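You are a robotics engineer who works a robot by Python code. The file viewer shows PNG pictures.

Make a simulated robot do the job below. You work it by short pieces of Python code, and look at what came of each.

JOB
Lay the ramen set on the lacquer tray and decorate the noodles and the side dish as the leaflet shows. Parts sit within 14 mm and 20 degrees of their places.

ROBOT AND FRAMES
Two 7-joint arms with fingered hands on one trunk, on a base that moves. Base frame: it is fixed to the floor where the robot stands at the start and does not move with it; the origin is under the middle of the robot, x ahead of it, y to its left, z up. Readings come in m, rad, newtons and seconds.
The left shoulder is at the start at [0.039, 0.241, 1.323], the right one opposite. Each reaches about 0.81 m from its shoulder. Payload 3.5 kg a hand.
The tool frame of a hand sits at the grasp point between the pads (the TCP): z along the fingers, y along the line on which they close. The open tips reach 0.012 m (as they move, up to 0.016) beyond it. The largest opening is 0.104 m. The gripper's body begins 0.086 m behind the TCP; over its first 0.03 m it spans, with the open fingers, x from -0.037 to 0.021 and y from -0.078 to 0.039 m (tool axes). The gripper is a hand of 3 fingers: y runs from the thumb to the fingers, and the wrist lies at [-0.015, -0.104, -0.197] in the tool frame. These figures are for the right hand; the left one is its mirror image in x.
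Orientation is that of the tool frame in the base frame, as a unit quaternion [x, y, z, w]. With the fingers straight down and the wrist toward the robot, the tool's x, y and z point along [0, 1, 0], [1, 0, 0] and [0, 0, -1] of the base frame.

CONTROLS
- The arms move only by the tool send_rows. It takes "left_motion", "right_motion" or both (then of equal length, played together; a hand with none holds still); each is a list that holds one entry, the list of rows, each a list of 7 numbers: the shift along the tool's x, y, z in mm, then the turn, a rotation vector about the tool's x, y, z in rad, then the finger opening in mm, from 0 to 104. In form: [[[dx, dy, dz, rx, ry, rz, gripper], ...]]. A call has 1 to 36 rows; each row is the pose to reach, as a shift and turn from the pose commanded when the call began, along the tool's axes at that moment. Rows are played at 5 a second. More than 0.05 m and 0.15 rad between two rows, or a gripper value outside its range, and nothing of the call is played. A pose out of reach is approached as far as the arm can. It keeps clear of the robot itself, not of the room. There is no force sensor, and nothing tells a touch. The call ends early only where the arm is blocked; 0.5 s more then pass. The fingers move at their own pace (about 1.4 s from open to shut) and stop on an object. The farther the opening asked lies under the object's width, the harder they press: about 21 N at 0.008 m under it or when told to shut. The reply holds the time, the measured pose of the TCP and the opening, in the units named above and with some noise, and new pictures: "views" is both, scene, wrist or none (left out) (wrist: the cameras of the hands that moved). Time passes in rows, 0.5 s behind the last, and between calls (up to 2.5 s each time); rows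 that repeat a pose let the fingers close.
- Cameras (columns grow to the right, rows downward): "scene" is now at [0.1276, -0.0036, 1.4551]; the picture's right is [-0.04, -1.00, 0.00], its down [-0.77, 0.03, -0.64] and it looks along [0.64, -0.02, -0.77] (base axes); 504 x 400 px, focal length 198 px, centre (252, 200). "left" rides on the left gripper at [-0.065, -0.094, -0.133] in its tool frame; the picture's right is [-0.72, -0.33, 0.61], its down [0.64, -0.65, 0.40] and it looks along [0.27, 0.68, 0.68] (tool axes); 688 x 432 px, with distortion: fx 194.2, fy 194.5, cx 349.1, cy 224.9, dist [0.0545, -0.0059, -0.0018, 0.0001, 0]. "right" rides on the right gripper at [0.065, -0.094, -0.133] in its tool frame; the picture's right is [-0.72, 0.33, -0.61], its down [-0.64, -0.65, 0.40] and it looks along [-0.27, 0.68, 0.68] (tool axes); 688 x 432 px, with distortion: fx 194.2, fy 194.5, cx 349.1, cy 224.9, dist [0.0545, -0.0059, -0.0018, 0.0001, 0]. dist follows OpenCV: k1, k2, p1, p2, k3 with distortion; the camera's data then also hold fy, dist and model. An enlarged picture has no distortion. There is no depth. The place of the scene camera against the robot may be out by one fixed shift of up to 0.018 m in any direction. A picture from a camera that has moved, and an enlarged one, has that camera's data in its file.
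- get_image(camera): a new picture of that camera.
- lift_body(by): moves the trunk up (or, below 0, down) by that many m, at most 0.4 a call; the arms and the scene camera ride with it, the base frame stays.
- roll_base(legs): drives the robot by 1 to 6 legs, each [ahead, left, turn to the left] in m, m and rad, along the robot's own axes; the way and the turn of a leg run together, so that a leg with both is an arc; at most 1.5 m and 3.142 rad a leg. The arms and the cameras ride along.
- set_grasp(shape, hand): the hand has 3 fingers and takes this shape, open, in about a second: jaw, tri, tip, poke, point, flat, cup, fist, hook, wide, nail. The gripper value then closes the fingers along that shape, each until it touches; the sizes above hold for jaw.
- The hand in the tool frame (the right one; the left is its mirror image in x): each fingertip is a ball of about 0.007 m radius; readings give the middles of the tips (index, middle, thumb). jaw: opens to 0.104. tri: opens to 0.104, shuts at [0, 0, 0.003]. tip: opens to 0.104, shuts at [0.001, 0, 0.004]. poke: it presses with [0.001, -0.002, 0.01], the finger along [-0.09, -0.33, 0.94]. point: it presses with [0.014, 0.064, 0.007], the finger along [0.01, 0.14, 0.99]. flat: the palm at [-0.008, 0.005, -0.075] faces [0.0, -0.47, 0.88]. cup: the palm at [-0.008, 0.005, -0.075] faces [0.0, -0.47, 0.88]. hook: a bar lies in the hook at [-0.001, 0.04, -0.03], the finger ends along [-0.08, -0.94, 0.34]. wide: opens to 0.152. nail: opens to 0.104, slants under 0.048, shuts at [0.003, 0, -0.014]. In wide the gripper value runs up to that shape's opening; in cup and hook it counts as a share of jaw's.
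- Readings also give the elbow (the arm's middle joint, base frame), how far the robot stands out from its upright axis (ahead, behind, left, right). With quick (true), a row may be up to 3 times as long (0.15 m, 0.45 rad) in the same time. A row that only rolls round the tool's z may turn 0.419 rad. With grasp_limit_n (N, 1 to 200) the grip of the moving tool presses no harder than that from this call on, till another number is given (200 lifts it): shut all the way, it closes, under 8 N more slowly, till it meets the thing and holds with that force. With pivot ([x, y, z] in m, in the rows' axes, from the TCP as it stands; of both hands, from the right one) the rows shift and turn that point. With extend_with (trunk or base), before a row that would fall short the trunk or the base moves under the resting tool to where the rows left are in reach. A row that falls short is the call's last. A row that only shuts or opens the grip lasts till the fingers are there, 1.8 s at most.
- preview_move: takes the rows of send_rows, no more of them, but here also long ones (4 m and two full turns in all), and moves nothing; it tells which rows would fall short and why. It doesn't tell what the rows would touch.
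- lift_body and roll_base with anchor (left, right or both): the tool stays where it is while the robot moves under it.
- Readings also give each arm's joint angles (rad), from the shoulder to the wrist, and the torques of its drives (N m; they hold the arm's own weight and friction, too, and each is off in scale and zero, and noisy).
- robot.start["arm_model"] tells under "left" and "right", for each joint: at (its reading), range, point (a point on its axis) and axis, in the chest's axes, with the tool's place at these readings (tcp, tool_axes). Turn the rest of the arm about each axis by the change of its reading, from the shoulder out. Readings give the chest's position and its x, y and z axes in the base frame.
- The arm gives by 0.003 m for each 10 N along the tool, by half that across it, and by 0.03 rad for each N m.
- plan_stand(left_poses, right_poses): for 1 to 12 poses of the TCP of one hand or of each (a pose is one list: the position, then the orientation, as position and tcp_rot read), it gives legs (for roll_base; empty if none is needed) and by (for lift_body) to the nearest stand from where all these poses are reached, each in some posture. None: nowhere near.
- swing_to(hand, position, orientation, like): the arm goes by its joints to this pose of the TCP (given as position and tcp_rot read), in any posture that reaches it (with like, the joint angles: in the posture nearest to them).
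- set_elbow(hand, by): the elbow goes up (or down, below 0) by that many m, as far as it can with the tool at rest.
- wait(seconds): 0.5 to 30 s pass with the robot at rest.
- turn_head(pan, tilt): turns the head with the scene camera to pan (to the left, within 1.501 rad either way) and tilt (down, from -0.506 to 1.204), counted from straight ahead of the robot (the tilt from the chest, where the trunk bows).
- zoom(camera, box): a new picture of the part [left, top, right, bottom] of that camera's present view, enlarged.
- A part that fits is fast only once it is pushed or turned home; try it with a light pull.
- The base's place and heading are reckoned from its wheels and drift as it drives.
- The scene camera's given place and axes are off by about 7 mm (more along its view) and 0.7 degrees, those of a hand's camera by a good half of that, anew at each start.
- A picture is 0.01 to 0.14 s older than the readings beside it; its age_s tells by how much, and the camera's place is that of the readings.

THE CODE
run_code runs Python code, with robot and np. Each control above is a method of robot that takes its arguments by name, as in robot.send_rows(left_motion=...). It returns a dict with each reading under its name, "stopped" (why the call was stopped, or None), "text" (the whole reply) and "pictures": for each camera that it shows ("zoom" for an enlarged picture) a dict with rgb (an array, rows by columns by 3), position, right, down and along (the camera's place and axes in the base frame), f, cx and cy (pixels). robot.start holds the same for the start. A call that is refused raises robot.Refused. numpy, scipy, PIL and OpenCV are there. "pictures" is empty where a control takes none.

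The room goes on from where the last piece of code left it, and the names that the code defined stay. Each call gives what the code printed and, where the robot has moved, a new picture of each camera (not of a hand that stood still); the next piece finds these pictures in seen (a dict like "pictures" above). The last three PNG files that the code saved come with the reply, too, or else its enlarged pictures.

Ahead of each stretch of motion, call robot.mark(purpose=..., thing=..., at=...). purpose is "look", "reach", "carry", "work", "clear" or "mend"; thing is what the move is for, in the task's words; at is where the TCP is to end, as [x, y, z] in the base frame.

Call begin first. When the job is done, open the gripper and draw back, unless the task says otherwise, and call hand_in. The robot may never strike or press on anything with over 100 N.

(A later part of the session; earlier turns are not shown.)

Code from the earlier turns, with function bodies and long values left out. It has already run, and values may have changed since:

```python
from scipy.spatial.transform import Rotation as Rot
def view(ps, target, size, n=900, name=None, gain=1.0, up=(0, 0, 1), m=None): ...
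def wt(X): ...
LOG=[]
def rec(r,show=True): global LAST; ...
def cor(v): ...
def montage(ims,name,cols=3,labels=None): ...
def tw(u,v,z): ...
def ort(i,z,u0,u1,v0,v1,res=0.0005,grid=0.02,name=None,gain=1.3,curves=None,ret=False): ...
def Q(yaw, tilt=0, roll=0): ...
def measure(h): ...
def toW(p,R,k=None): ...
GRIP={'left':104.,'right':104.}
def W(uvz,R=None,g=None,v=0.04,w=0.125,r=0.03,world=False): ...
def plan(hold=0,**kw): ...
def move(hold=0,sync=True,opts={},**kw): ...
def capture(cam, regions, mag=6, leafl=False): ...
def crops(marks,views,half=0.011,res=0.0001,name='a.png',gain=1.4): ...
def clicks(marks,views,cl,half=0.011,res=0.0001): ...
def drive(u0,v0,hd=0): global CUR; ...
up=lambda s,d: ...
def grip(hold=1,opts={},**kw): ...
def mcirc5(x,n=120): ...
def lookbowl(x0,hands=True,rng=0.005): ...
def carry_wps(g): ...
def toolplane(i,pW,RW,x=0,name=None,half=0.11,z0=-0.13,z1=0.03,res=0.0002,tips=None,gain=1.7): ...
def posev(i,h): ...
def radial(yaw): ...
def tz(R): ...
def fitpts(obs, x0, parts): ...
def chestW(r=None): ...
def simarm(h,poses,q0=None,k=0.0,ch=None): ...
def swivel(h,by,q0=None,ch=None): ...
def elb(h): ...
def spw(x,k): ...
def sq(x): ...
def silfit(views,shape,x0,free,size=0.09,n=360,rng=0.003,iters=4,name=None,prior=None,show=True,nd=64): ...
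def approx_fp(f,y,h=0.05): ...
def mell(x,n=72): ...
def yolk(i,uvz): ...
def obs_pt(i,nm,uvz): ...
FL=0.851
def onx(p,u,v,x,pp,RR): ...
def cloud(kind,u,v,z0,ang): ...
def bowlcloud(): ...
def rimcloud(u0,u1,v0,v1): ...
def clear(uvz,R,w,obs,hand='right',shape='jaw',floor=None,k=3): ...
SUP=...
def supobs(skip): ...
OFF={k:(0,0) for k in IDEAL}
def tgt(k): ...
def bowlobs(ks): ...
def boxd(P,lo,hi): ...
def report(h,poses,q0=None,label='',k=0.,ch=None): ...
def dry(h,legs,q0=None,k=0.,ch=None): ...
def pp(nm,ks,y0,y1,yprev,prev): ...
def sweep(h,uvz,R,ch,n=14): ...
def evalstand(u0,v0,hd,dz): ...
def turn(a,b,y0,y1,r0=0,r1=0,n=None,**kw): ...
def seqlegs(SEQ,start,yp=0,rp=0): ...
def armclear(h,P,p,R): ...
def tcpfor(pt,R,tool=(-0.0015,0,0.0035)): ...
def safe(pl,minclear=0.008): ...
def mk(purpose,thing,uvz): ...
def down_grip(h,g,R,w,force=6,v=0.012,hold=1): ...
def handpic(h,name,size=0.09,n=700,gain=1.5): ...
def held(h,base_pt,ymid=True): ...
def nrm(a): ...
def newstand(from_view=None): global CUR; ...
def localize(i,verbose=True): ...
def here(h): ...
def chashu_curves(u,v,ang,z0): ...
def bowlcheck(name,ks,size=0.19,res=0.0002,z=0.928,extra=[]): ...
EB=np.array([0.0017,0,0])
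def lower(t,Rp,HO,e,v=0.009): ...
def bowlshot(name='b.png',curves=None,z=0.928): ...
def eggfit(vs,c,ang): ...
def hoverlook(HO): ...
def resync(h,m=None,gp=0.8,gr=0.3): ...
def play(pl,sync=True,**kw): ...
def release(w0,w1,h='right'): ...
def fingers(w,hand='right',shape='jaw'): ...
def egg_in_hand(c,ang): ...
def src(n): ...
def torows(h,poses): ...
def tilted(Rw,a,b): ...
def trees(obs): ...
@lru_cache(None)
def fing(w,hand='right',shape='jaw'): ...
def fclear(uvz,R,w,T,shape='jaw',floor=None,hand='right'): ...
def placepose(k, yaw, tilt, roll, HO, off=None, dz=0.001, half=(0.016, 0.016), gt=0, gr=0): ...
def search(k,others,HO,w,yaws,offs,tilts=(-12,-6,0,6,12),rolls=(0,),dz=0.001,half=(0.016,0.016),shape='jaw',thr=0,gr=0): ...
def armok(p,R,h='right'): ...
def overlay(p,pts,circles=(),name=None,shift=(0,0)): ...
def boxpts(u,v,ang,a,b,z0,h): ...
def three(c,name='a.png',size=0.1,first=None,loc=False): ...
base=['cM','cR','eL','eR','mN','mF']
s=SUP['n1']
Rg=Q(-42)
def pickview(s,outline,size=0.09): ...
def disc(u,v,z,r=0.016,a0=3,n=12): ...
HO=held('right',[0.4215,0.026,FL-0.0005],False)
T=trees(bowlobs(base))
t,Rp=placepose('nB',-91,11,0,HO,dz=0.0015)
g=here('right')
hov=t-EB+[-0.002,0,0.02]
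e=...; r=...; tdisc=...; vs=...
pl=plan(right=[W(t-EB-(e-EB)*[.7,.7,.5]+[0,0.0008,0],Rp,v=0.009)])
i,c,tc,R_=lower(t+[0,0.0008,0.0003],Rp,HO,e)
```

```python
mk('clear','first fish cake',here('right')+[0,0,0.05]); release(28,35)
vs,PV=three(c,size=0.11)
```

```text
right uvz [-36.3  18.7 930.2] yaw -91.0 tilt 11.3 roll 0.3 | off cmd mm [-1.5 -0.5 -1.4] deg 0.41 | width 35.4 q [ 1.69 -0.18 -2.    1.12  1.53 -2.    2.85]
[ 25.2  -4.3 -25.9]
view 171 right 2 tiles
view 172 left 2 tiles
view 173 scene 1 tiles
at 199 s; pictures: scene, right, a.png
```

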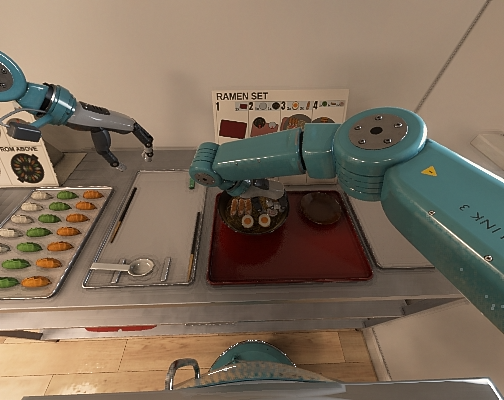

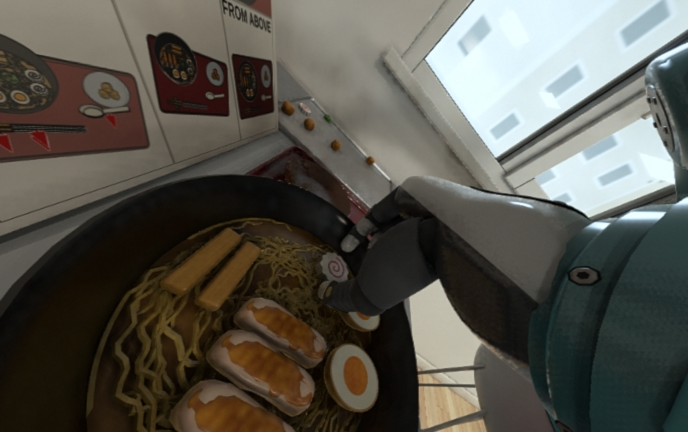

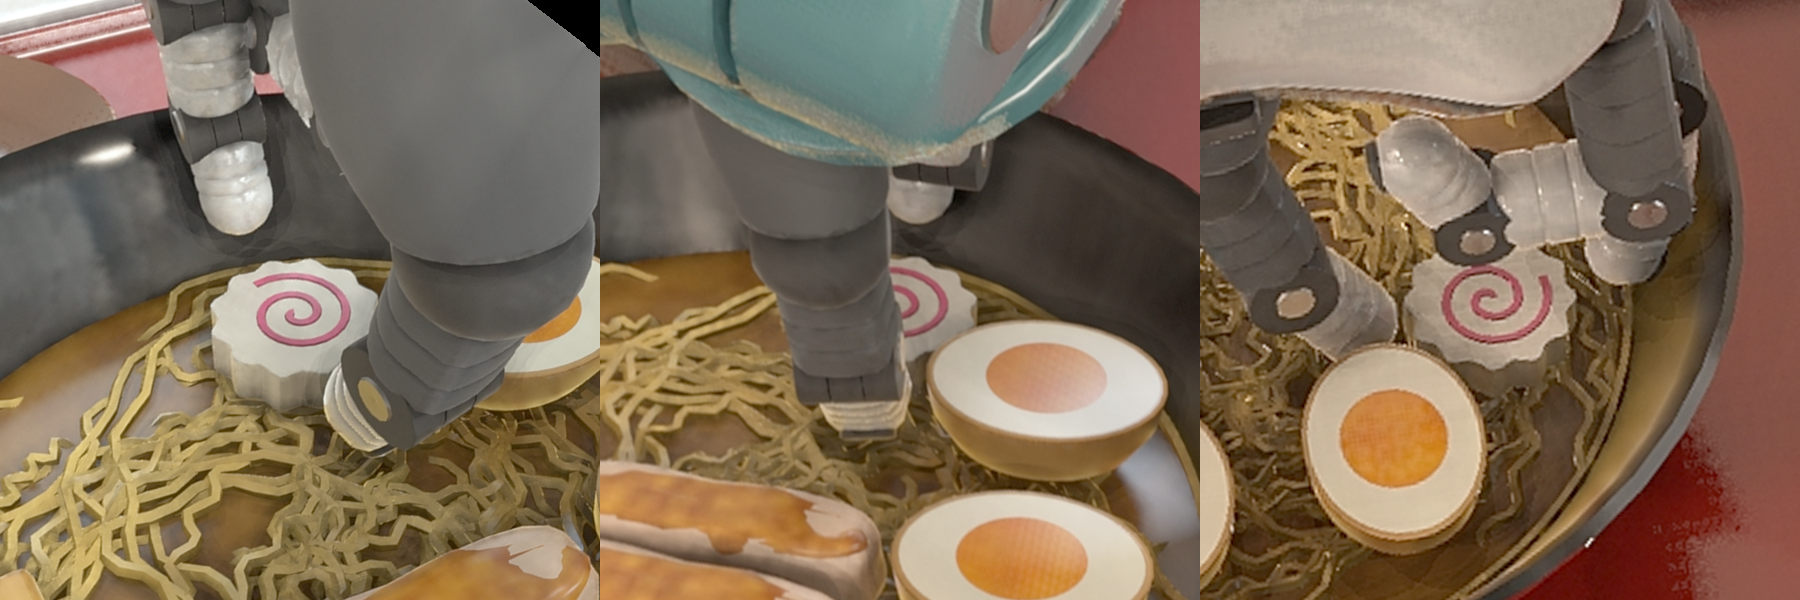

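```python
SUP.pop('n1',None); SUP['n2']=(0.3905,0.209,177); s=SUP['n2']; Rg=Q(-71,0,7); g=tcpfor([s[0],s[1],FL+0.008],Rg,(0.0002,-0.0008,0.0072)); hov=g+[0,-0.002,0.028]
print(fclear(g,Rg,41,trees(supobs(['n2'])),'tip'),armok(g,Rg))
p0=here('right')
pl=plan(right=[W(p0+[-0.001,0,0.02],v=0.015),W(p0+[0.0,0.003,0.05],Q(-86,9),v=0.025),W([0.12,0.06,0.985],Q(-75,3,3),41),W(hov+[-0.05,-0.035,0.035],Rg,41),W(hov,Rg,41,v=0.025)])
if safe(pl):
    mk('reach','second fish cake',g); r=play(pl); print(np.array(r['right_fingertips'])*1000)
    reg=[(s[0]-.04,s[0]+.04,s[1]-.04,s[1]+.04,0.86)]
    iR=capture('right',reg,mag=4); iL=capture('left',reg,mag=6); iS=capture('scene',reg)
    montage([ort(k,0.8615,s[0]-.04,s[0]+.04,s[1]-.04,s[1]+.04,res=0.00014,grid=0.01) for k in (iR,iL,iS) if k is not None],'a.png',3)
    bowlshot('b.png',z=0.922)
```

```text
(7.2, 'i-rim') (np.float64(0.049), np.float64(0.58), np.float64(1.12))
right      n=17 clear 0.051 bowl8 | margin 0.00 j6 | err 0.004 | end [ 1.64  0.6  -2.1   0.74  1.26 -1.    1.7 ] elbow [ 0.3  -0.13  1.19]
right uvz [391.6 206.7 894.2] yaw -71.1 tilt 0.0 roll 7.1 | off cmd mm [-0.   0.5  0. ] deg 0.14 | width 39.6 q [ 1.62  0.61 -2.04  0.73  1.22 -1.02  1.68]
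[[ -0.1  26.4   4. ]
 [ -8.7  -4.2 -46.8]
 [  0.2 -28.1   2.9]]
view 174 right 2 tiles
view 175 left 1 tiles
view 176 scene 1 tiles
view 177 scene 4 tiles
view 178 left 6 tiles
localize 177 75 pts: true-read mm [ 1.3 -0.1 -0. ]
localize 178 54 pts: true-read mm [1.6 0.4 0.2]
at 203 s; pictures: scene, right, a.png, b.png
```

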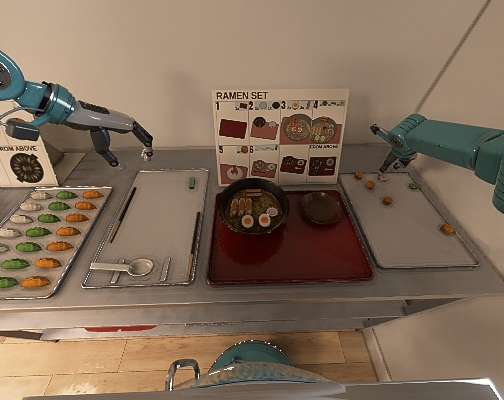

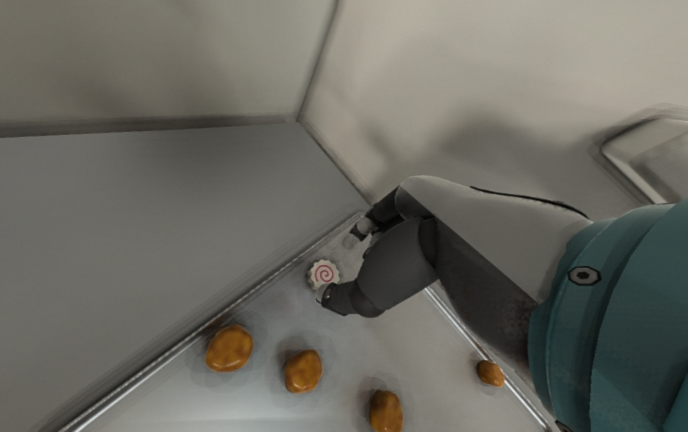

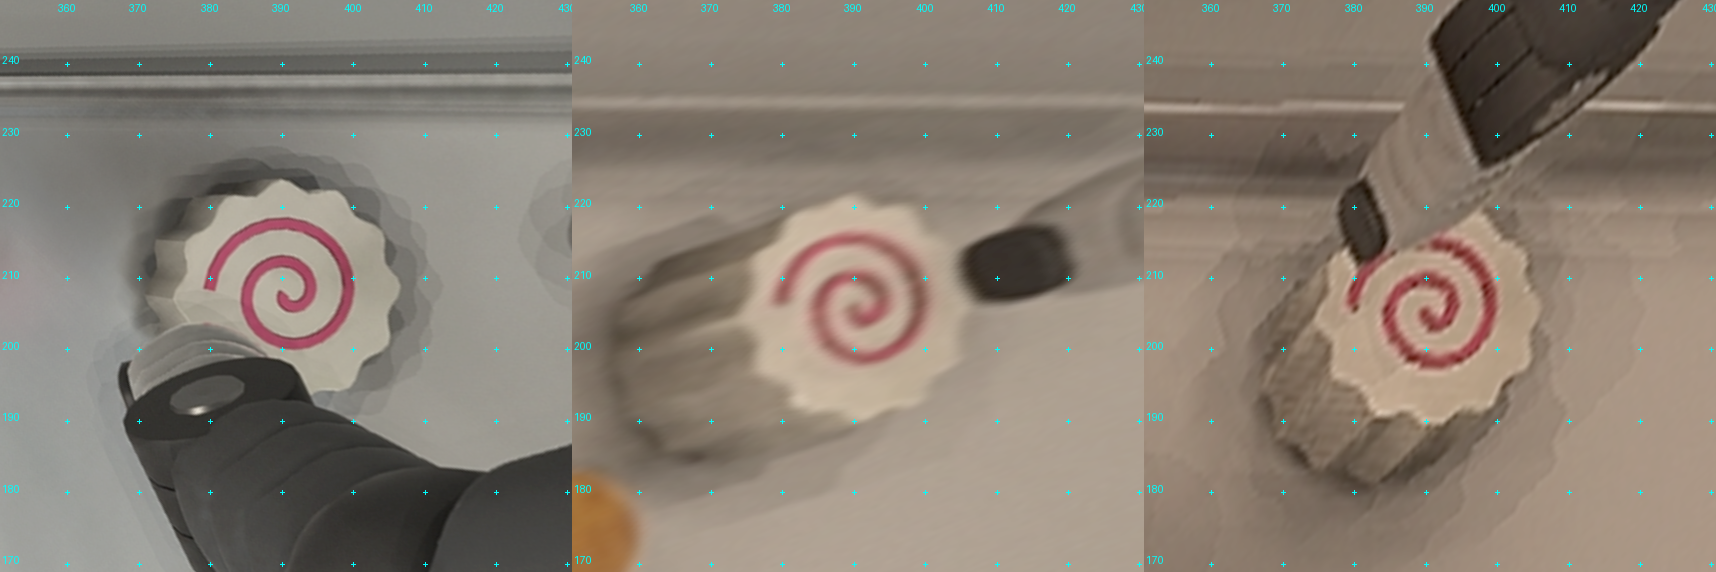

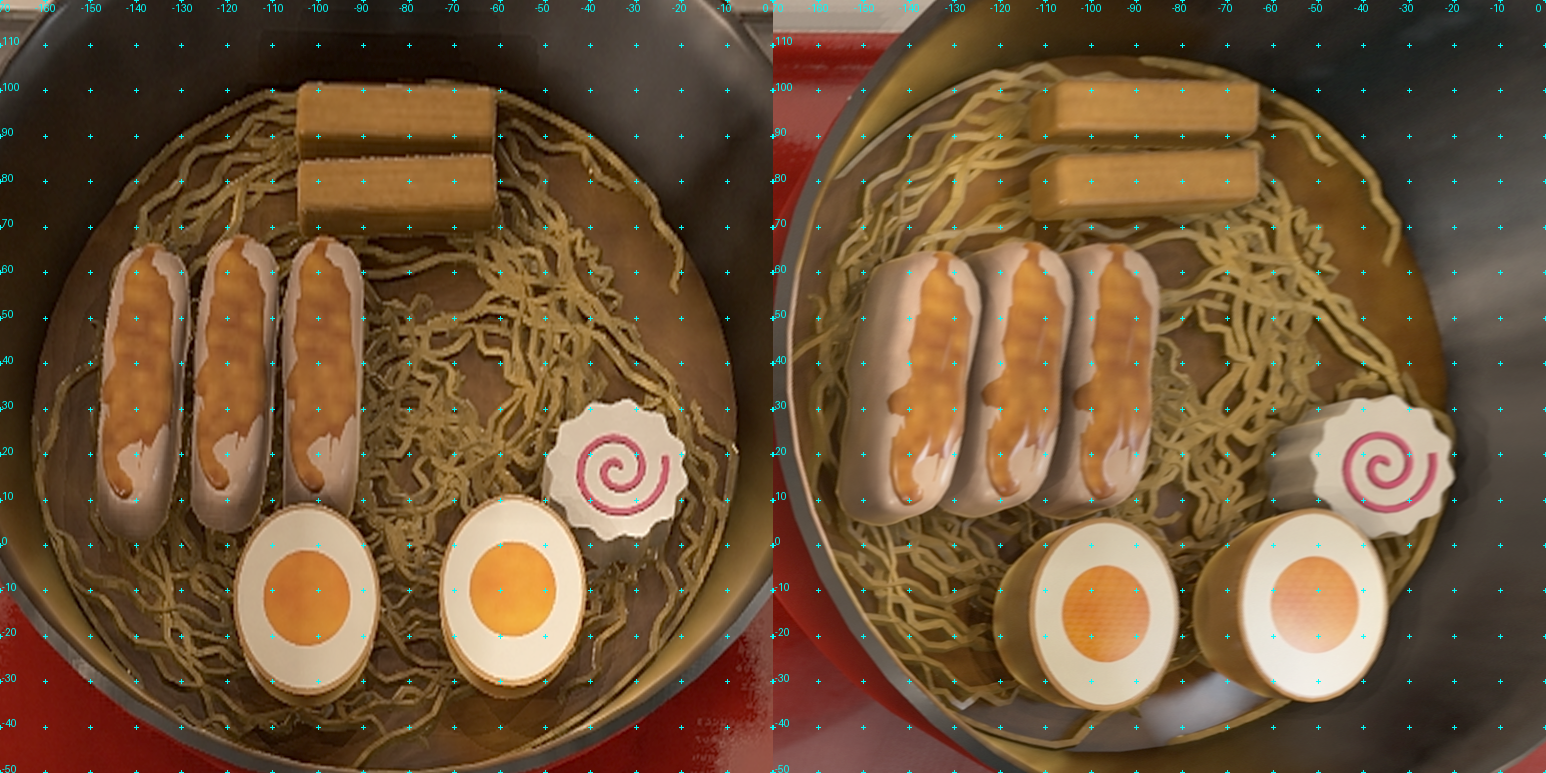

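```python
OFF['nB']=(-5.1,-1.4); SUP['n2']=(0.3906,0.2079,178); s=SUP['n2']
Rg=Q(-72,0,7); g=tcpfor([s[0],s[1],FL+0.009],Rg,(0.0002,-0.0008,0.0072))
r=move(sync=False,right=[W(g,Rg,41,v=0.009)])
print(np.array(r['right_fingertips'])*1000,np.round(LAST['right_joint torques'],2),np.round(LOG[-2]['right_joint torques'],2))
vs=pickview(s,disc(s[0],s[1],0.8615))
ort(vs[0],0.8615,s[0]-.04,s[0]+.04,s[1]-.04,s[1]+.04,res=0.00012,grid=0.01,name='b.png');
```

```text
right uvz [392.  208.7 868. ] yaw -72.1 tilt 0.0 roll 7.1 | off cmd mm [0.3 1.6 0.9] deg 0.16 | width 39.6 q [ 1.54  0.55 -2.02  0.6   1.23 -0.98  1.66]
[[ -0.1  26.4   4. ]
 [ -8.7  -4.2 -46.8]
 [  0.2 -28.1   2.9]] [14.05  1.05  2.83 -2.3  -0.36  0.1   0.  ] [14.54  1.26  3.05 -1.77 -0.55  0.1   0.04]
view 179 right 2 tiles
view 180 left 1 tiles
view 181 scene 1 tiles
at 205 s; pictures: scene, right, a.png, b.png
```

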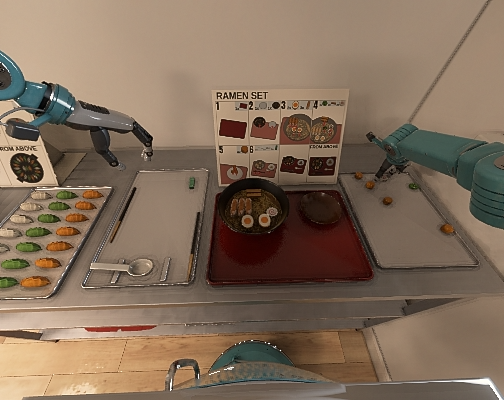

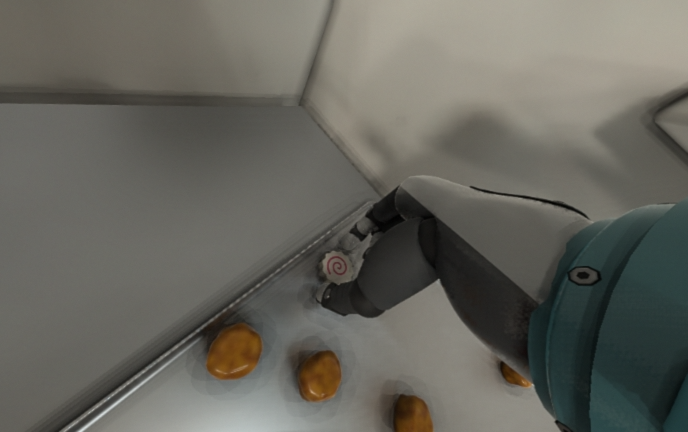

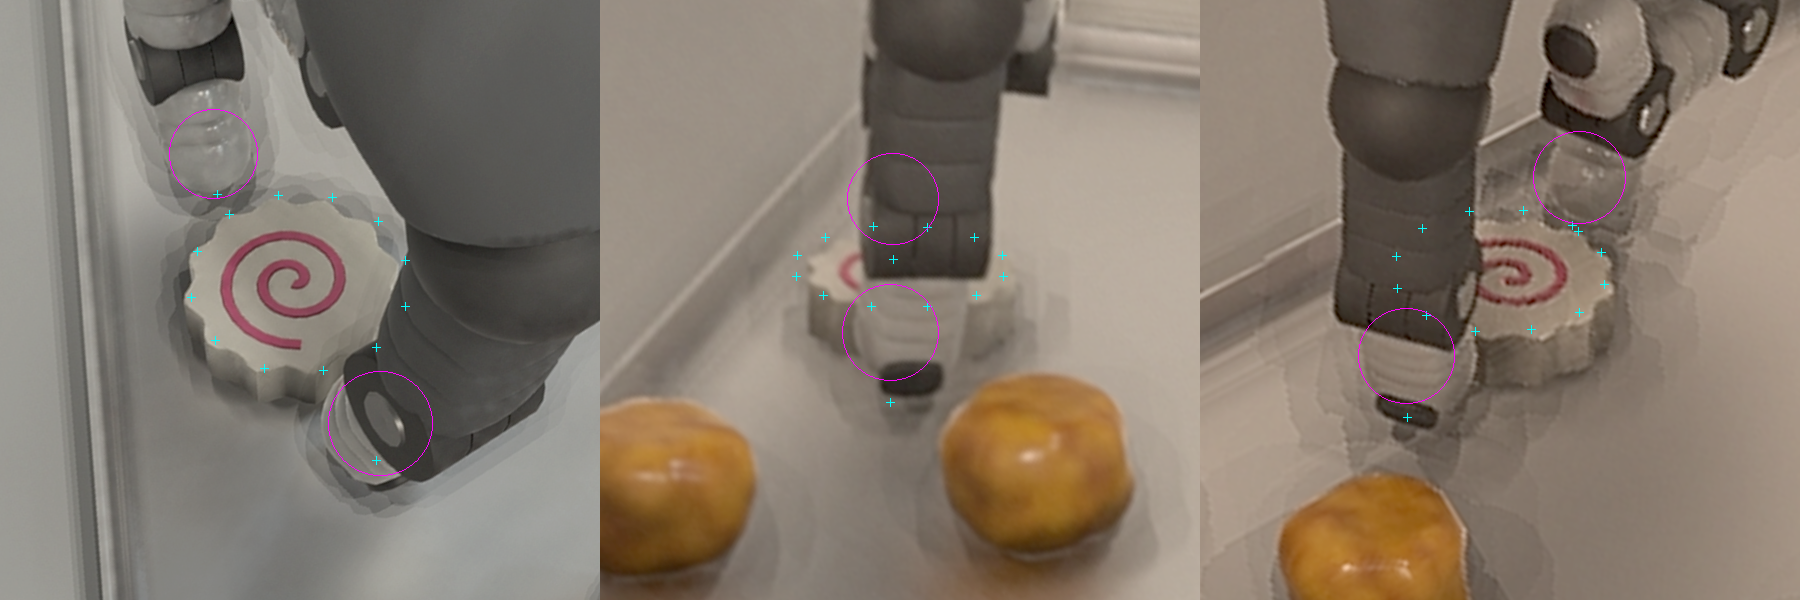

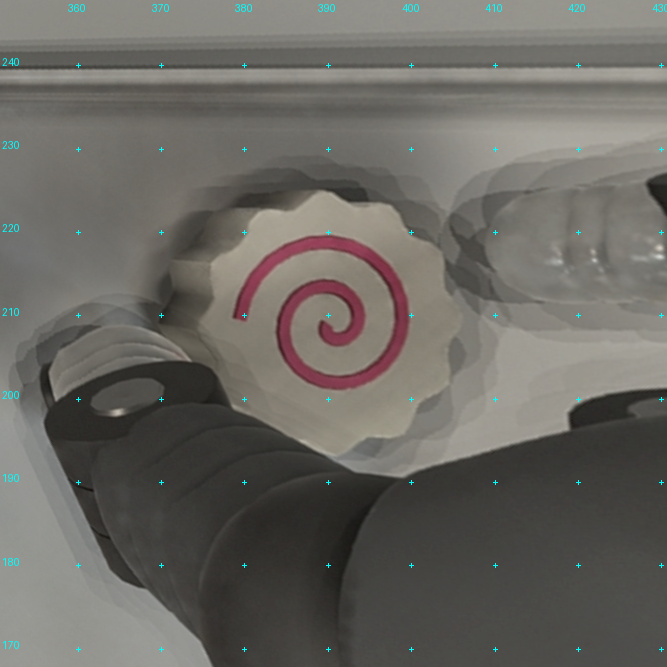

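```python
r=grip(1,opts=dict(grasp_limit_n=5),right=0); print(np.array(r['right_fingertips'])*1000)
vs=pickview(s,disc(0.3903,0.209,0.8615))
ort(vs[0],0.8615,s[0]-.04,s[0]+.04,s[1]-.04,s[1]+.04,res=0.00012,grid=0.01,name='b.png');
```

```text
right uvz [391.9 208.6 867.9] yaw -72.1 tilt 0.0 roll 7.1 | off cmd mm [0.3 1.5 0.8] deg 0.15 | width 28.0 q [ 1.54  0.55 -2.02  0.6   1.23 -0.98  1.66]
[[  0.4  19.5   3.1]
 [ -8.6  -4.4 -49.7]
 [  0.1 -21.9   3.5]]
view 182 right 2 tiles
view 183 left 1 tiles
view 184 scene 1 tiles
at 206 s; pictures: scene, right, a.png, b.png
```

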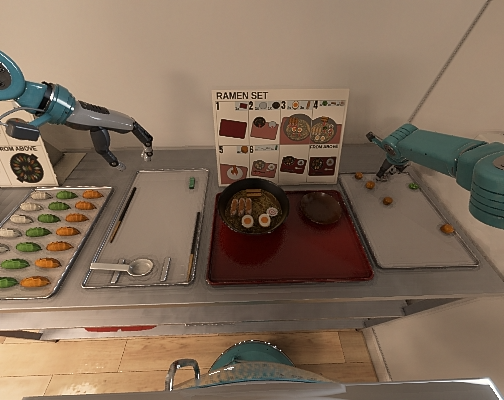

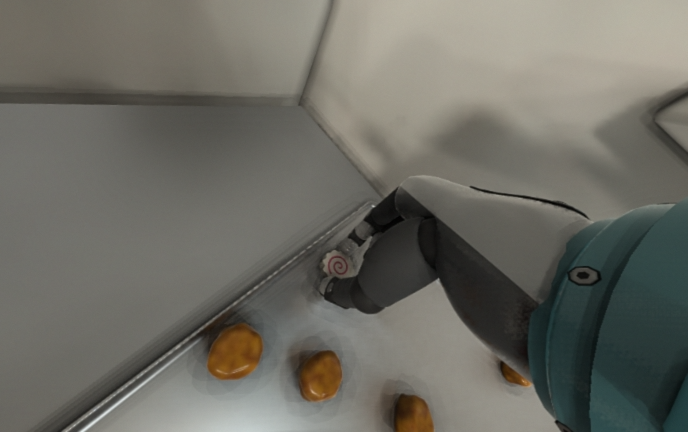

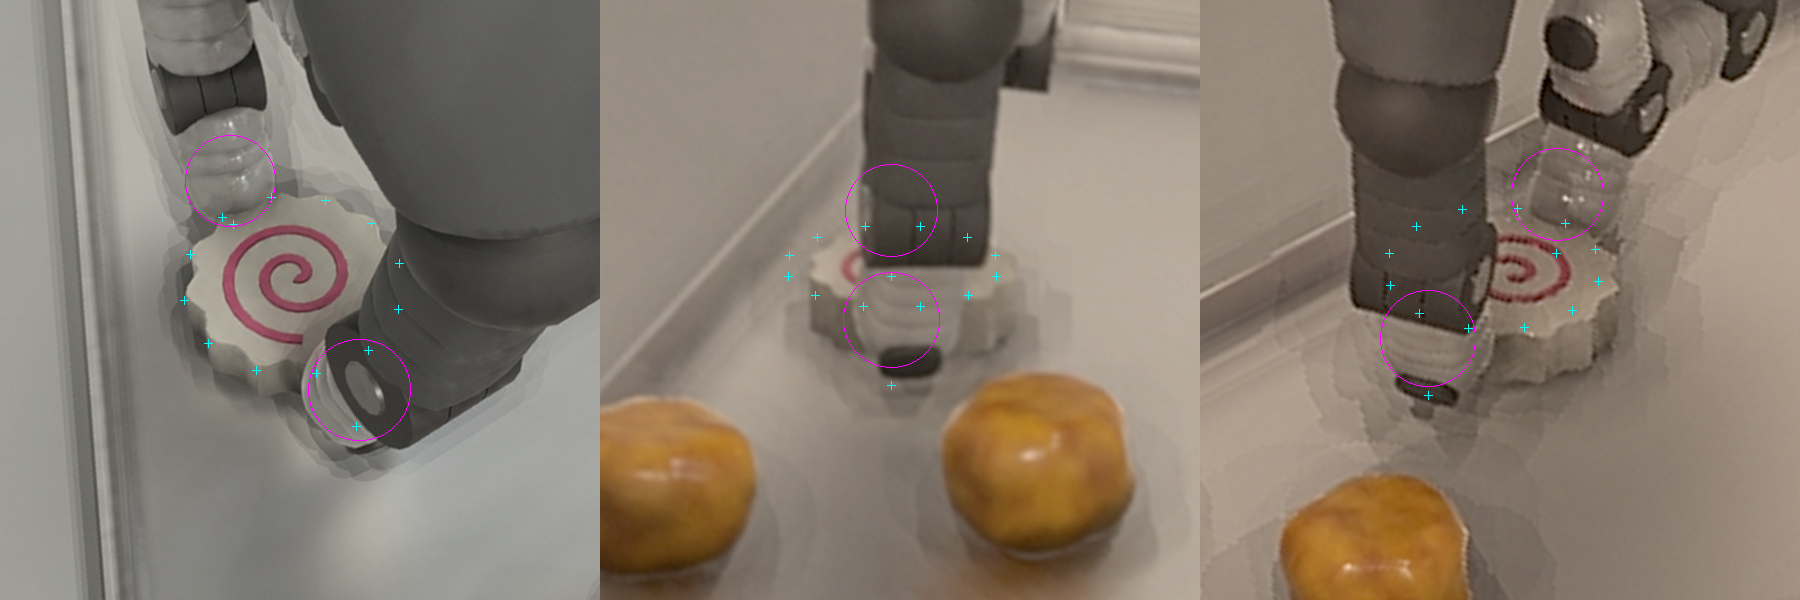

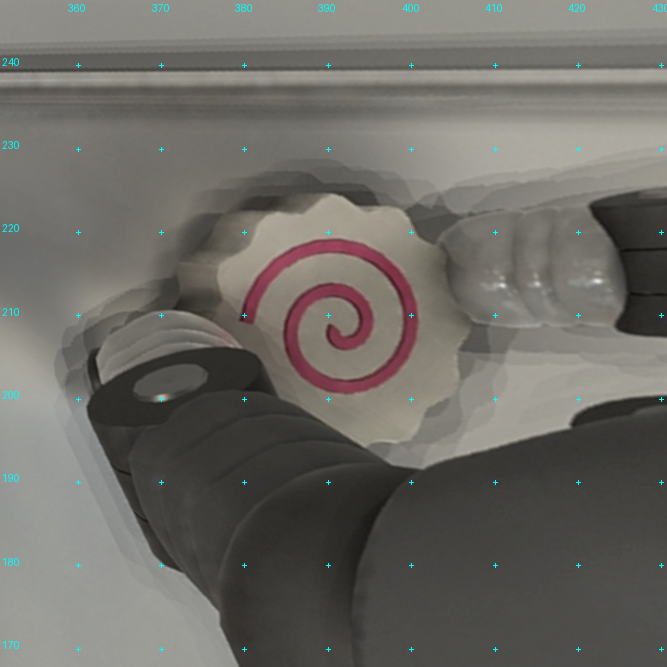

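```python
HO=held('right',[0.3913,0.2085,FL+0.0008],False); SUP.pop('n2',None)
T=trees(bowlobs(base+['nB']))
for o in [(-3,-1),(-4,-1),(-5,-1)]:
    for tl in (-8,-10,-12): print(o,tl,fclear(*placepose('nA',114,tl,7,HO,o,0.001,gr=7),35,T,'tip'),fclear(*placepose('nA',114,tl,7,HO,o,0.001,gr=7),29,T,'tip'))
OFF['nA']=(-4.2,-0.8); t,Rp=placepose('nA',114,-10,7,HO,dz=0.0012,gr=7); g=here('right'); hov=t-EB+[-0.002,0,0.02]
pl=plan(right=[W(g+[-0.002,-0.004,0.04],Rg,v=0.015),W([0.30,0.11,0.965],Q(-25,0,7)),W([0.14,0.06,0.99],Q(50,-4,7)),W(t+[0.01,0,0.056],Q(110,-10,7)),W(hov,Rp,v=0.02)])
if safe(pl):
    mk('carry','second fish cake',t); r=play(pl)
    vs,e,c,R_=hoverlook(HO)
    PV=[view(cor(k),tw(c[0],c[1],c[2]+0.0),0.11,600,None,1.5) for k in vs]
    montage([overlay(p,tdisc(c,R_*Rot.from_euler('y',-7,degrees=True))) for p in PV],'a.png',3)
```

```text
held at [-1.9 -0.7 16. ]
(-3, -1) -8 (1.6, 't-wall') (4.1, 't-wall')
(-3, -1) -10 (2.7, 't-wall') (5.1, 't-wall')
(-3, -1) -12 (3.8, 't-wall') (6.1, 't-wall')
(-4, -1) -8 (2.5, 't-wall') (4.9, 't-wall')
(-4, -1) -10 (3.6, 't-wall') (5.9, 't-wall')
(-4, -1) -12 (4.7, 't-wall') (7.0, 't-wall')
(-5, -1) -8 (3.3, 't-wall') (5.7, 't-wall')
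(-5, -1) -10 (4.4, 't-wall') (6.8, 't-wall')
(-5, -1) -12 (5.5, 't-wall') (7.8, 't-wall')
right      n=31 clear 0.054 leaf9 | margin 0.46 j3 | err 0.000 | end [ 1.7   0.24 -1.78  1.09  2.16 -1.31 -1.21] elbow [ 0.19 -0.09  1.21]
right uvz [-40.1  51.9 950.6] yaw 114.2 tilt -10.2 roll 7.3 | off cmd mm [ 0.2 -0.4 -0.7] deg 0.34 | width 0.3 q [ 1.69  0.24 -1.79  1.07  2.17 -1.31 -1.23]
view 185 right 6 tiles
localize 185 36 pts: true-read mm [-0.1 -1.3 -0.3]
view 186 left 4 tiles
localize 186 52 pts: true-read mm [1.6 0.3 0.2]
view 187 scene 1 tiles
localize 187 68 pts: true-read mm [ 1.3 -0.1 -0. ]
tips [ 3.8 -1.3 -7.6] predicted base [-0.0368  0.0521  0.9349]
at 219 s; pictures: scene, right, a.png
```

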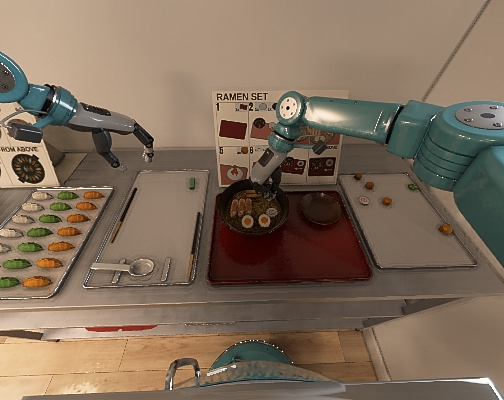

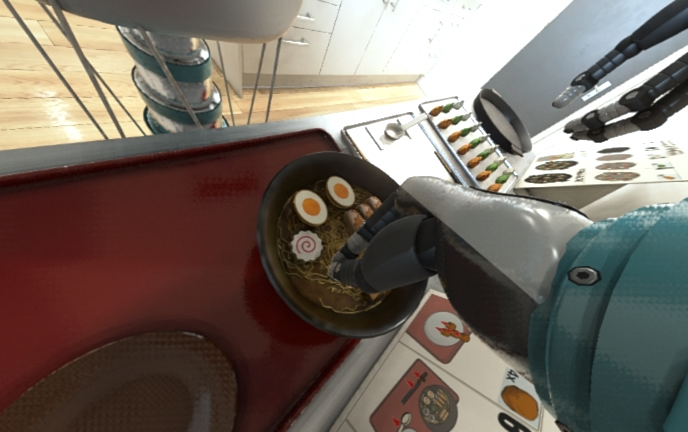

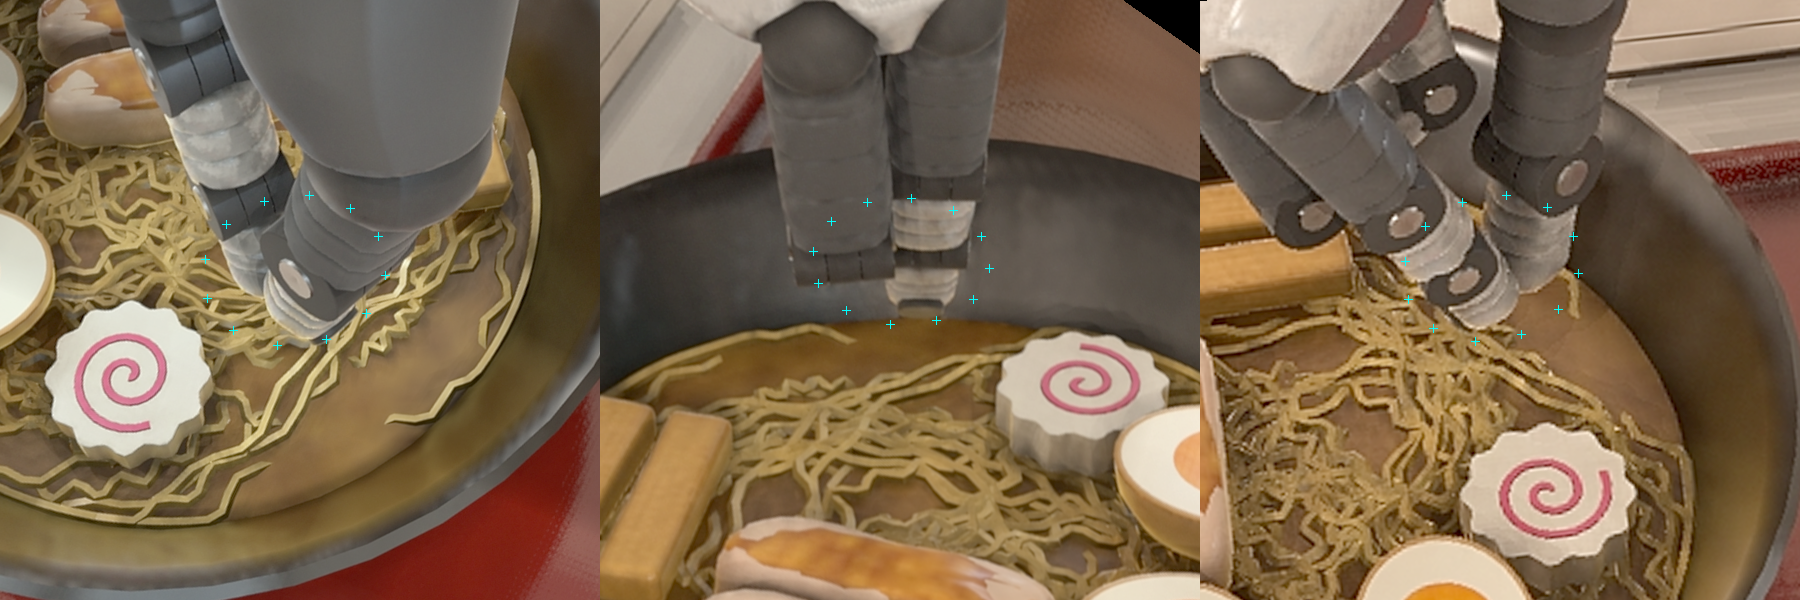

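```python
print(LAST['text'][:600])
iT=capture('scene',[(0.23,0.50,-0.12,0.24,0.86)]); iL=capture('left',[(0.23,0.50,0.0,0.24,0.86)])
montage([ort(k,0.8615,0.23,0.51,-0.04,0.24,res=0.00035) for k in (iT,iL)],'a.png',2)
```

```text
time_s: 212.7
left_position: [0.6142, 0.24, 1.0715]
left_tcp_rot: [0.896, 0.443, -0.004, -0.002]
left_width: 0.0406
left_shape: jaw
left_fingertips: [[-0.0059, 0.0269, 0.0037], [0.0111, 0.0275, 0.0038], [0.0007, -0.0273, 0.003]]
left_joint angles: [1.14, 0.894, -0.6, 1.737, 1.456, -1.501, -0.239]
left_joint torques: [11.23, 4.45, 5.74, 1.23, 0.23, 0.53, -0.02]
left_elbow: [0.3047, 0.3761, 1.1323]
right_position: [0.6755, -0.0724, 0.9498]
right_tcp_rot: [-0.31, 0.944, -0.103, -0.031]
right_width: 0.0003
right_shape: tip
right_fingertips: [[0.0025, 0.0038, 0.0045], [-0.0095, -0.0013, -0.0575], [
view 188 scene 6 tiles
view 189 left 4 tiles
at 223 s; pictures: a.png
```

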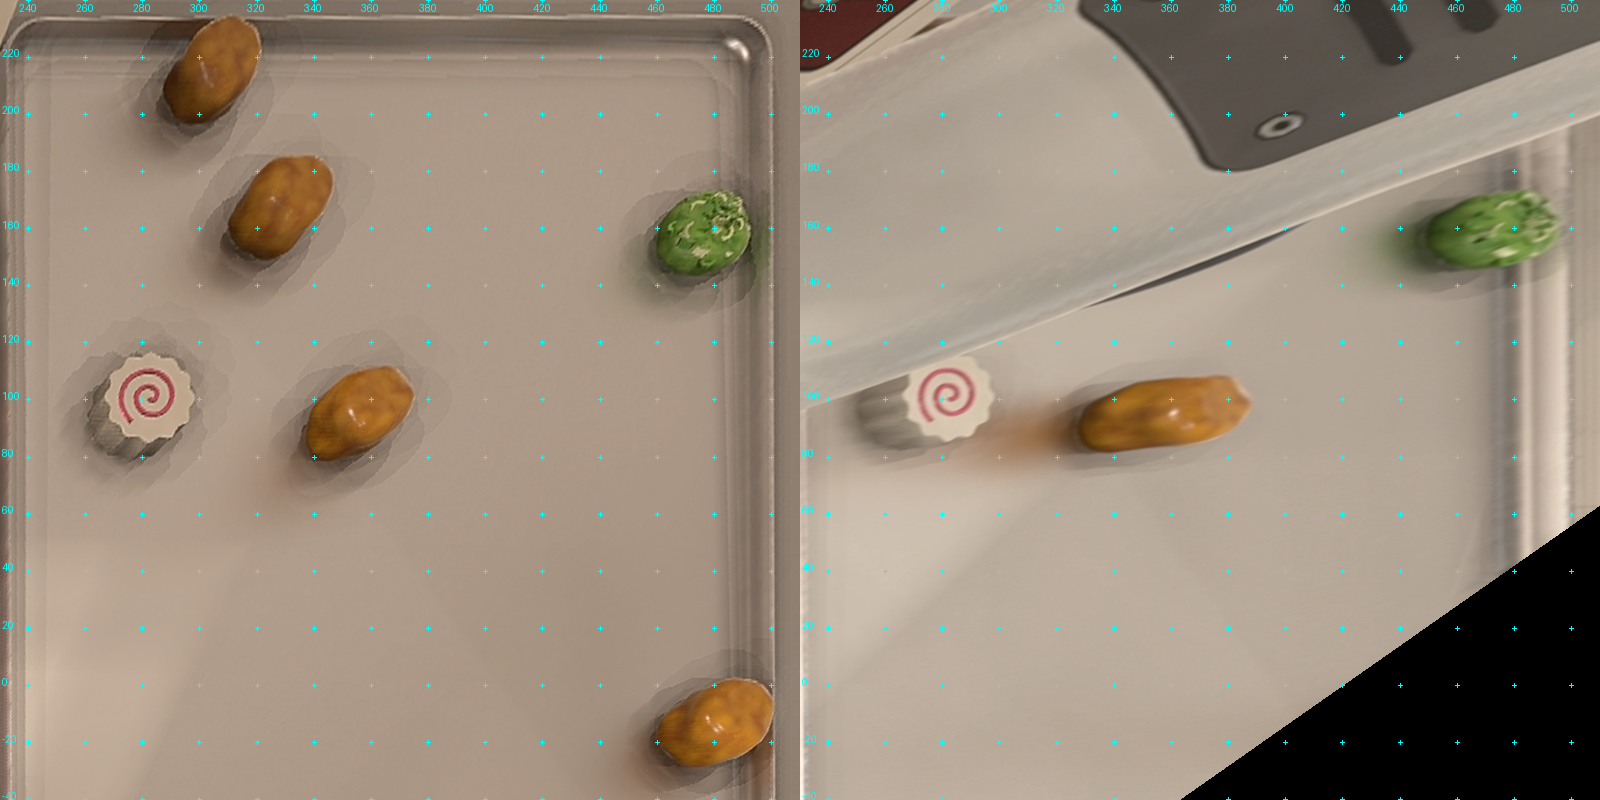

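```python
_f0=fingers
def fingers(w,hand='right',shape='jaw'):
    F=_f0(w,hand,shape)
    for k,S in F.items():
        e_=S[0].copy(); e_[2]+=0.003; e_[3]=0.007; F[k]=np.r_[[e_],S]
    return F
fing.cache_clear()
SUP['n2']=(0.2825,0.102,235); s=SUP['n2']; HJ=(-0.002,0.0005,0.0155)
T=trees(supobs(['n2']))
for yaw in (-60,-70,-75,-80,-90):
    R=Q(yaw); p=tcpfor([s[0],s[1],FL],R,HJ); print(yaw,fclear(p,R,42,T),armok(p,R))
T=trees(bowlobs(base+['nB']))
for yaw in (40,45,50,55,60):
    for tl in (0,-4,-8):
        print(yaw,tl,[(o,fclear(*placepose('nA',yaw,tl,0,HJ,o,0.001),35,T)) for o in [(0,0),(-2,0),(-3,0),(-3,1.5)]])
```

```text
-60 (12.1, 't-rim') (np.float64(0.051), np.float64(0.47), np.float64(1.12))
-70 (10.3, 't-rim') (np.float64(0.051), np.float64(0.41), np.float64(1.13))
-75 (9.7, 't-rim') (np.float64(0.051), np.float64(0.39), np.float64(1.14))
-80 (9.4, 't-rim') (np.float64(0.051), np.float64(0.37), np.float64(1.14))
-90 (9.2, 't-rim') (np.float64(0.051), np.float64(0.34), np.float64(1.15))
40 0 [((0, 0), (2.7, 't-nB')), ((-2, 0), (1.3, 't-nB')), ((-3, 0), (0.6, 't-nB')), ((-3, 1.5), (1.7, 't-nB'))]
40 -4 [((0, 0), (3.5, 't-nB')), ((-2, 0), (2.1, 't-nB')), ((-3, 0), (1.5, 't-nB')), ((-3, 1.5), (1.5, 'i-mN'))]
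40 -8 [((0, 0), (2.8, 'i-mN')), ((-2, 0), (1.6, 'i-mN')), ((-3, 0), (1.2, 'i-mN')), ((-3, 1.5), (0.3, 'i-mN'))]
45 0 [((0, 0), (3.2, 't-wall')), ((-2, 0), (3.4, 't-nB')), ((-3, 0), (2.7, 't-nB')), ((-3, 1.5), (3.4, 'i-mN'))]
45 -4 [((0, 0), (4.5, 'i-mN')), ((-2, 0), (3.7, 'i-mN')), ((-3, 0), (3.3, 'i-mN')), ((-3, 1.5), (2.2, 'i-mN'))]
45 -8 [((0, 0), (3.2, 'i-mN')), ((-2, 0), (2.4, 'i-mN')), ((-3, 0), (2.1, 'i-mN')), ((-3, 1.5), (1.1, 'i-mN'))]
50 0 [((0, 0), (1.8, 't-wall')), ((-2, 0), (3.6, 't-wall')), ((-3, 0), (4.5, 't-wall')), ((-3, 1.5), (4.4, 't-wall'))]
50 -4 [((0, 0), (3.5, 't-wall')), ((-2, 0), (5.0, 'i-mN')), ((-3, 0), (4.7, 'm-mN')), ((-3, 1.5), (3.6, 'i-mN'))]
50 -8 [((0, 0), (4.3, 'i-mN')), ((-2, 0), (3.8, 'm-mN')), ((-3, 0), (3.1, 'm-mN')), ((-3, 1.5), (2.6, 'i-mN'))]
55 0 [((0, 0), (0.5, 't-wall')), ((-2, 0), (2.2, 't-wall')), ((-3, 0), (3.1, 't-wall')), ((-3, 1.5), (3.1, 't-wall'))]
55 -4 [((0, 0), (2.2, 't-wall')), ((-2, 0), (3.8, 'm-mN')), ((-3, 0), (3.1, 'm-mN')), ((-3, 1.5), (3.1, 'm-mN'))]
55 -8 [((0, 0), (3.4, 'm-mN')), ((-2, 0), (2.3, 'm-mN')), ((-3, 0), (1.7, 'm-mN')), ((-3, 1.5), (1.7, 'm-mN'))]
60 0 [((0, 0), (-0.8, 't-wall')), ((-2, 0), (0.9, 't-wall')), ((-3, 0), (1.8, 't-wall')), ((-3, 1.5), (1.8, 't-wall'))]
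60 -4 [((0, 0), (1.0, 't-wall')), ((-2, 0), (2.4, 'm-mN')), ((-3, 0), (1.8, 'm-mN')), ((-3, 1.5), (1.8, 'm-mN'))]
60 -8 [((0, 0), (2.1, 'm-mN')), ((-2, 0), (0.9, 'm-mN')), ((-3, 0), (0.4, 'm-mN')), ((-3, 1.5), (0.4, 'm-mN'))]
at 223 s; pictures: none, as the robot has not moved
```

```python
Rg=Q(-80); g=tcpfor([s[0],s[1],FL],Rg,HJ); hov=g+[0,0,0.038]; p0=here('right')
pl=plan(right=[W(p0+[0.012,0,0.035],Q(105,-8,6),v=0.025),W([0.12,0.06,0.985],Q(20,-3,3),60),W(hov+[-0.03,-0.005,0.035],Q(-65),104),W(hov,Rg,104,v=0.025)])
if safe(pl):
    mk('mend','second fish cake',g); r=play(pl)
    r=rec(robot.set_grasp(shape='jaw',hand='right'),False); GRIP['right']=104; print(np.array(r['right_fingertips'])*1000); resync('right')
    reg=[(s[0]-.04,s[0]+.04,s[1]-.04,s[1]+.04,0.86)]
    iR=capture('right',reg,mag=4); iL=capture('left',reg,mag=6); iS=capture('scene',reg)
    montage([ort(k,0.8615,s[0]-.04,s[0]+.04,s[1]-.04,s[1]+.04,res=0.00014,grid=0.01) for k in (iR,iL,iS) if k is not None],'a.png',3)
```

```text
right      n=29 clear 0.084 bowl8 | margin 0.35 j3 | err 0.000 | end [ 1.81  0.67 -2.18  1.43  1.2  -1.44  2.26] elbow [ 0.32 -0.14  1.23]
right uvz [282.7 104.2 903.7] yaw -79.8 tilt -0.3 roll -0.2 | off cmd mm [ 1.1  0.3 -0.8] deg 0.36 | width 99.0 q [ 1.81  0.69 -2.13  1.44  1.19 -1.47  2.24]
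[[  6.   58.5   2. ]
 [-10.3  54.5   4.6]
 [  0.3 -59.7   2.6]]
view 190 right 2 tiles
view 191 left 1 tiles
view 192 scene 1 tiles
at 234 s; pictures: scene, right, a.png
```

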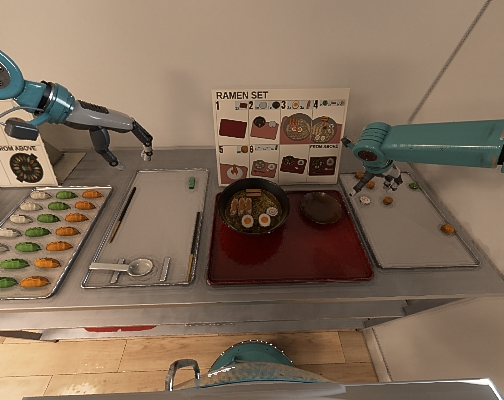

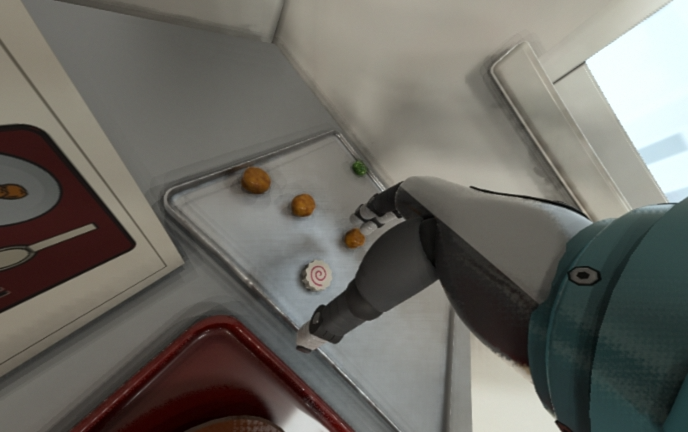

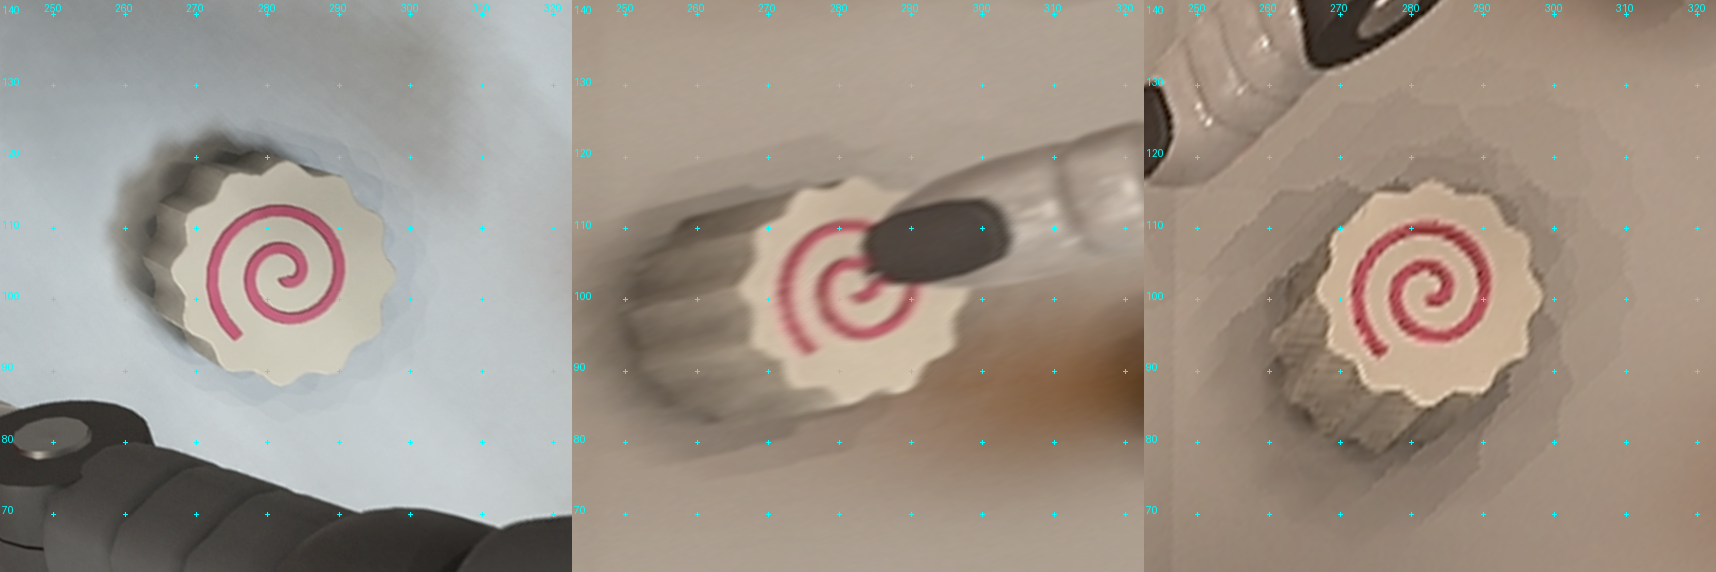

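```python
SUP['n2']=(0.2822,0.1037,235); s=SUP['n2']; g=tcpfor([s[0],s[1],FL],Rg,(-0.002,0.0003,0.0150))
r=move(sync=False,right=[W(g+[0,0,0.024],Rg,44,v=0.012),W(g,Rg,41,v=0.009)])
print(np.array(r['right_fingertips'])*1000,np.round(LAST['right_joint torques'],2),np.round(LOG[-2]['right_joint torques'],2))
def pickview(s,outline,size=0.09):
    vs,PV=three([s[0],s[1],FL],size=size)
    p_,R_=toW(*measure('right')); F=[p_+R_.apply(f+[0,0,0.003]) for f in np.array(LAST['right_fingertips']) if f[2]>-0.02]
    montage([overlay(p,outline+[tw(*wt(f)[:2],FL) for f in F],[(f,0.007) for f in F]) for p in PV],'a.png',3); return vs
vs=pickview(s,disc(s[0],s[1],0.8615,a0=0))
ort(vs[0],0.8615,s[0]-.04,s[0]+.04,s[1]-.04,s[1]+.04,res=0.00012,grid=0.01,name='b.png');
```

```text
right uvz [281.9 106.7 866. ] yaw -79.7 tilt -0.2 roll -0.2 | off cmd mm [0.4 1.1 0. ] deg 0.43 | width 40.4 q [ 1.71  0.65 -2.14  1.36  1.15 -1.4   2.26]
[[  6.   28.5   3.6]
 [-10.8  28.4   3.8]
 [ -0.1 -28.    2.8]] [12.92  0.6   4.38 -0.74 -0.48 -0.29  0.03] [12.86 -0.32  4.7  -1.11 -0.51 -0.28  0.01]
view 193 right 2 tiles
view 194 left 1 tiles
view 195 scene 1 tiles
at 238 s; pictures: scene, right, a.png, b.png
```

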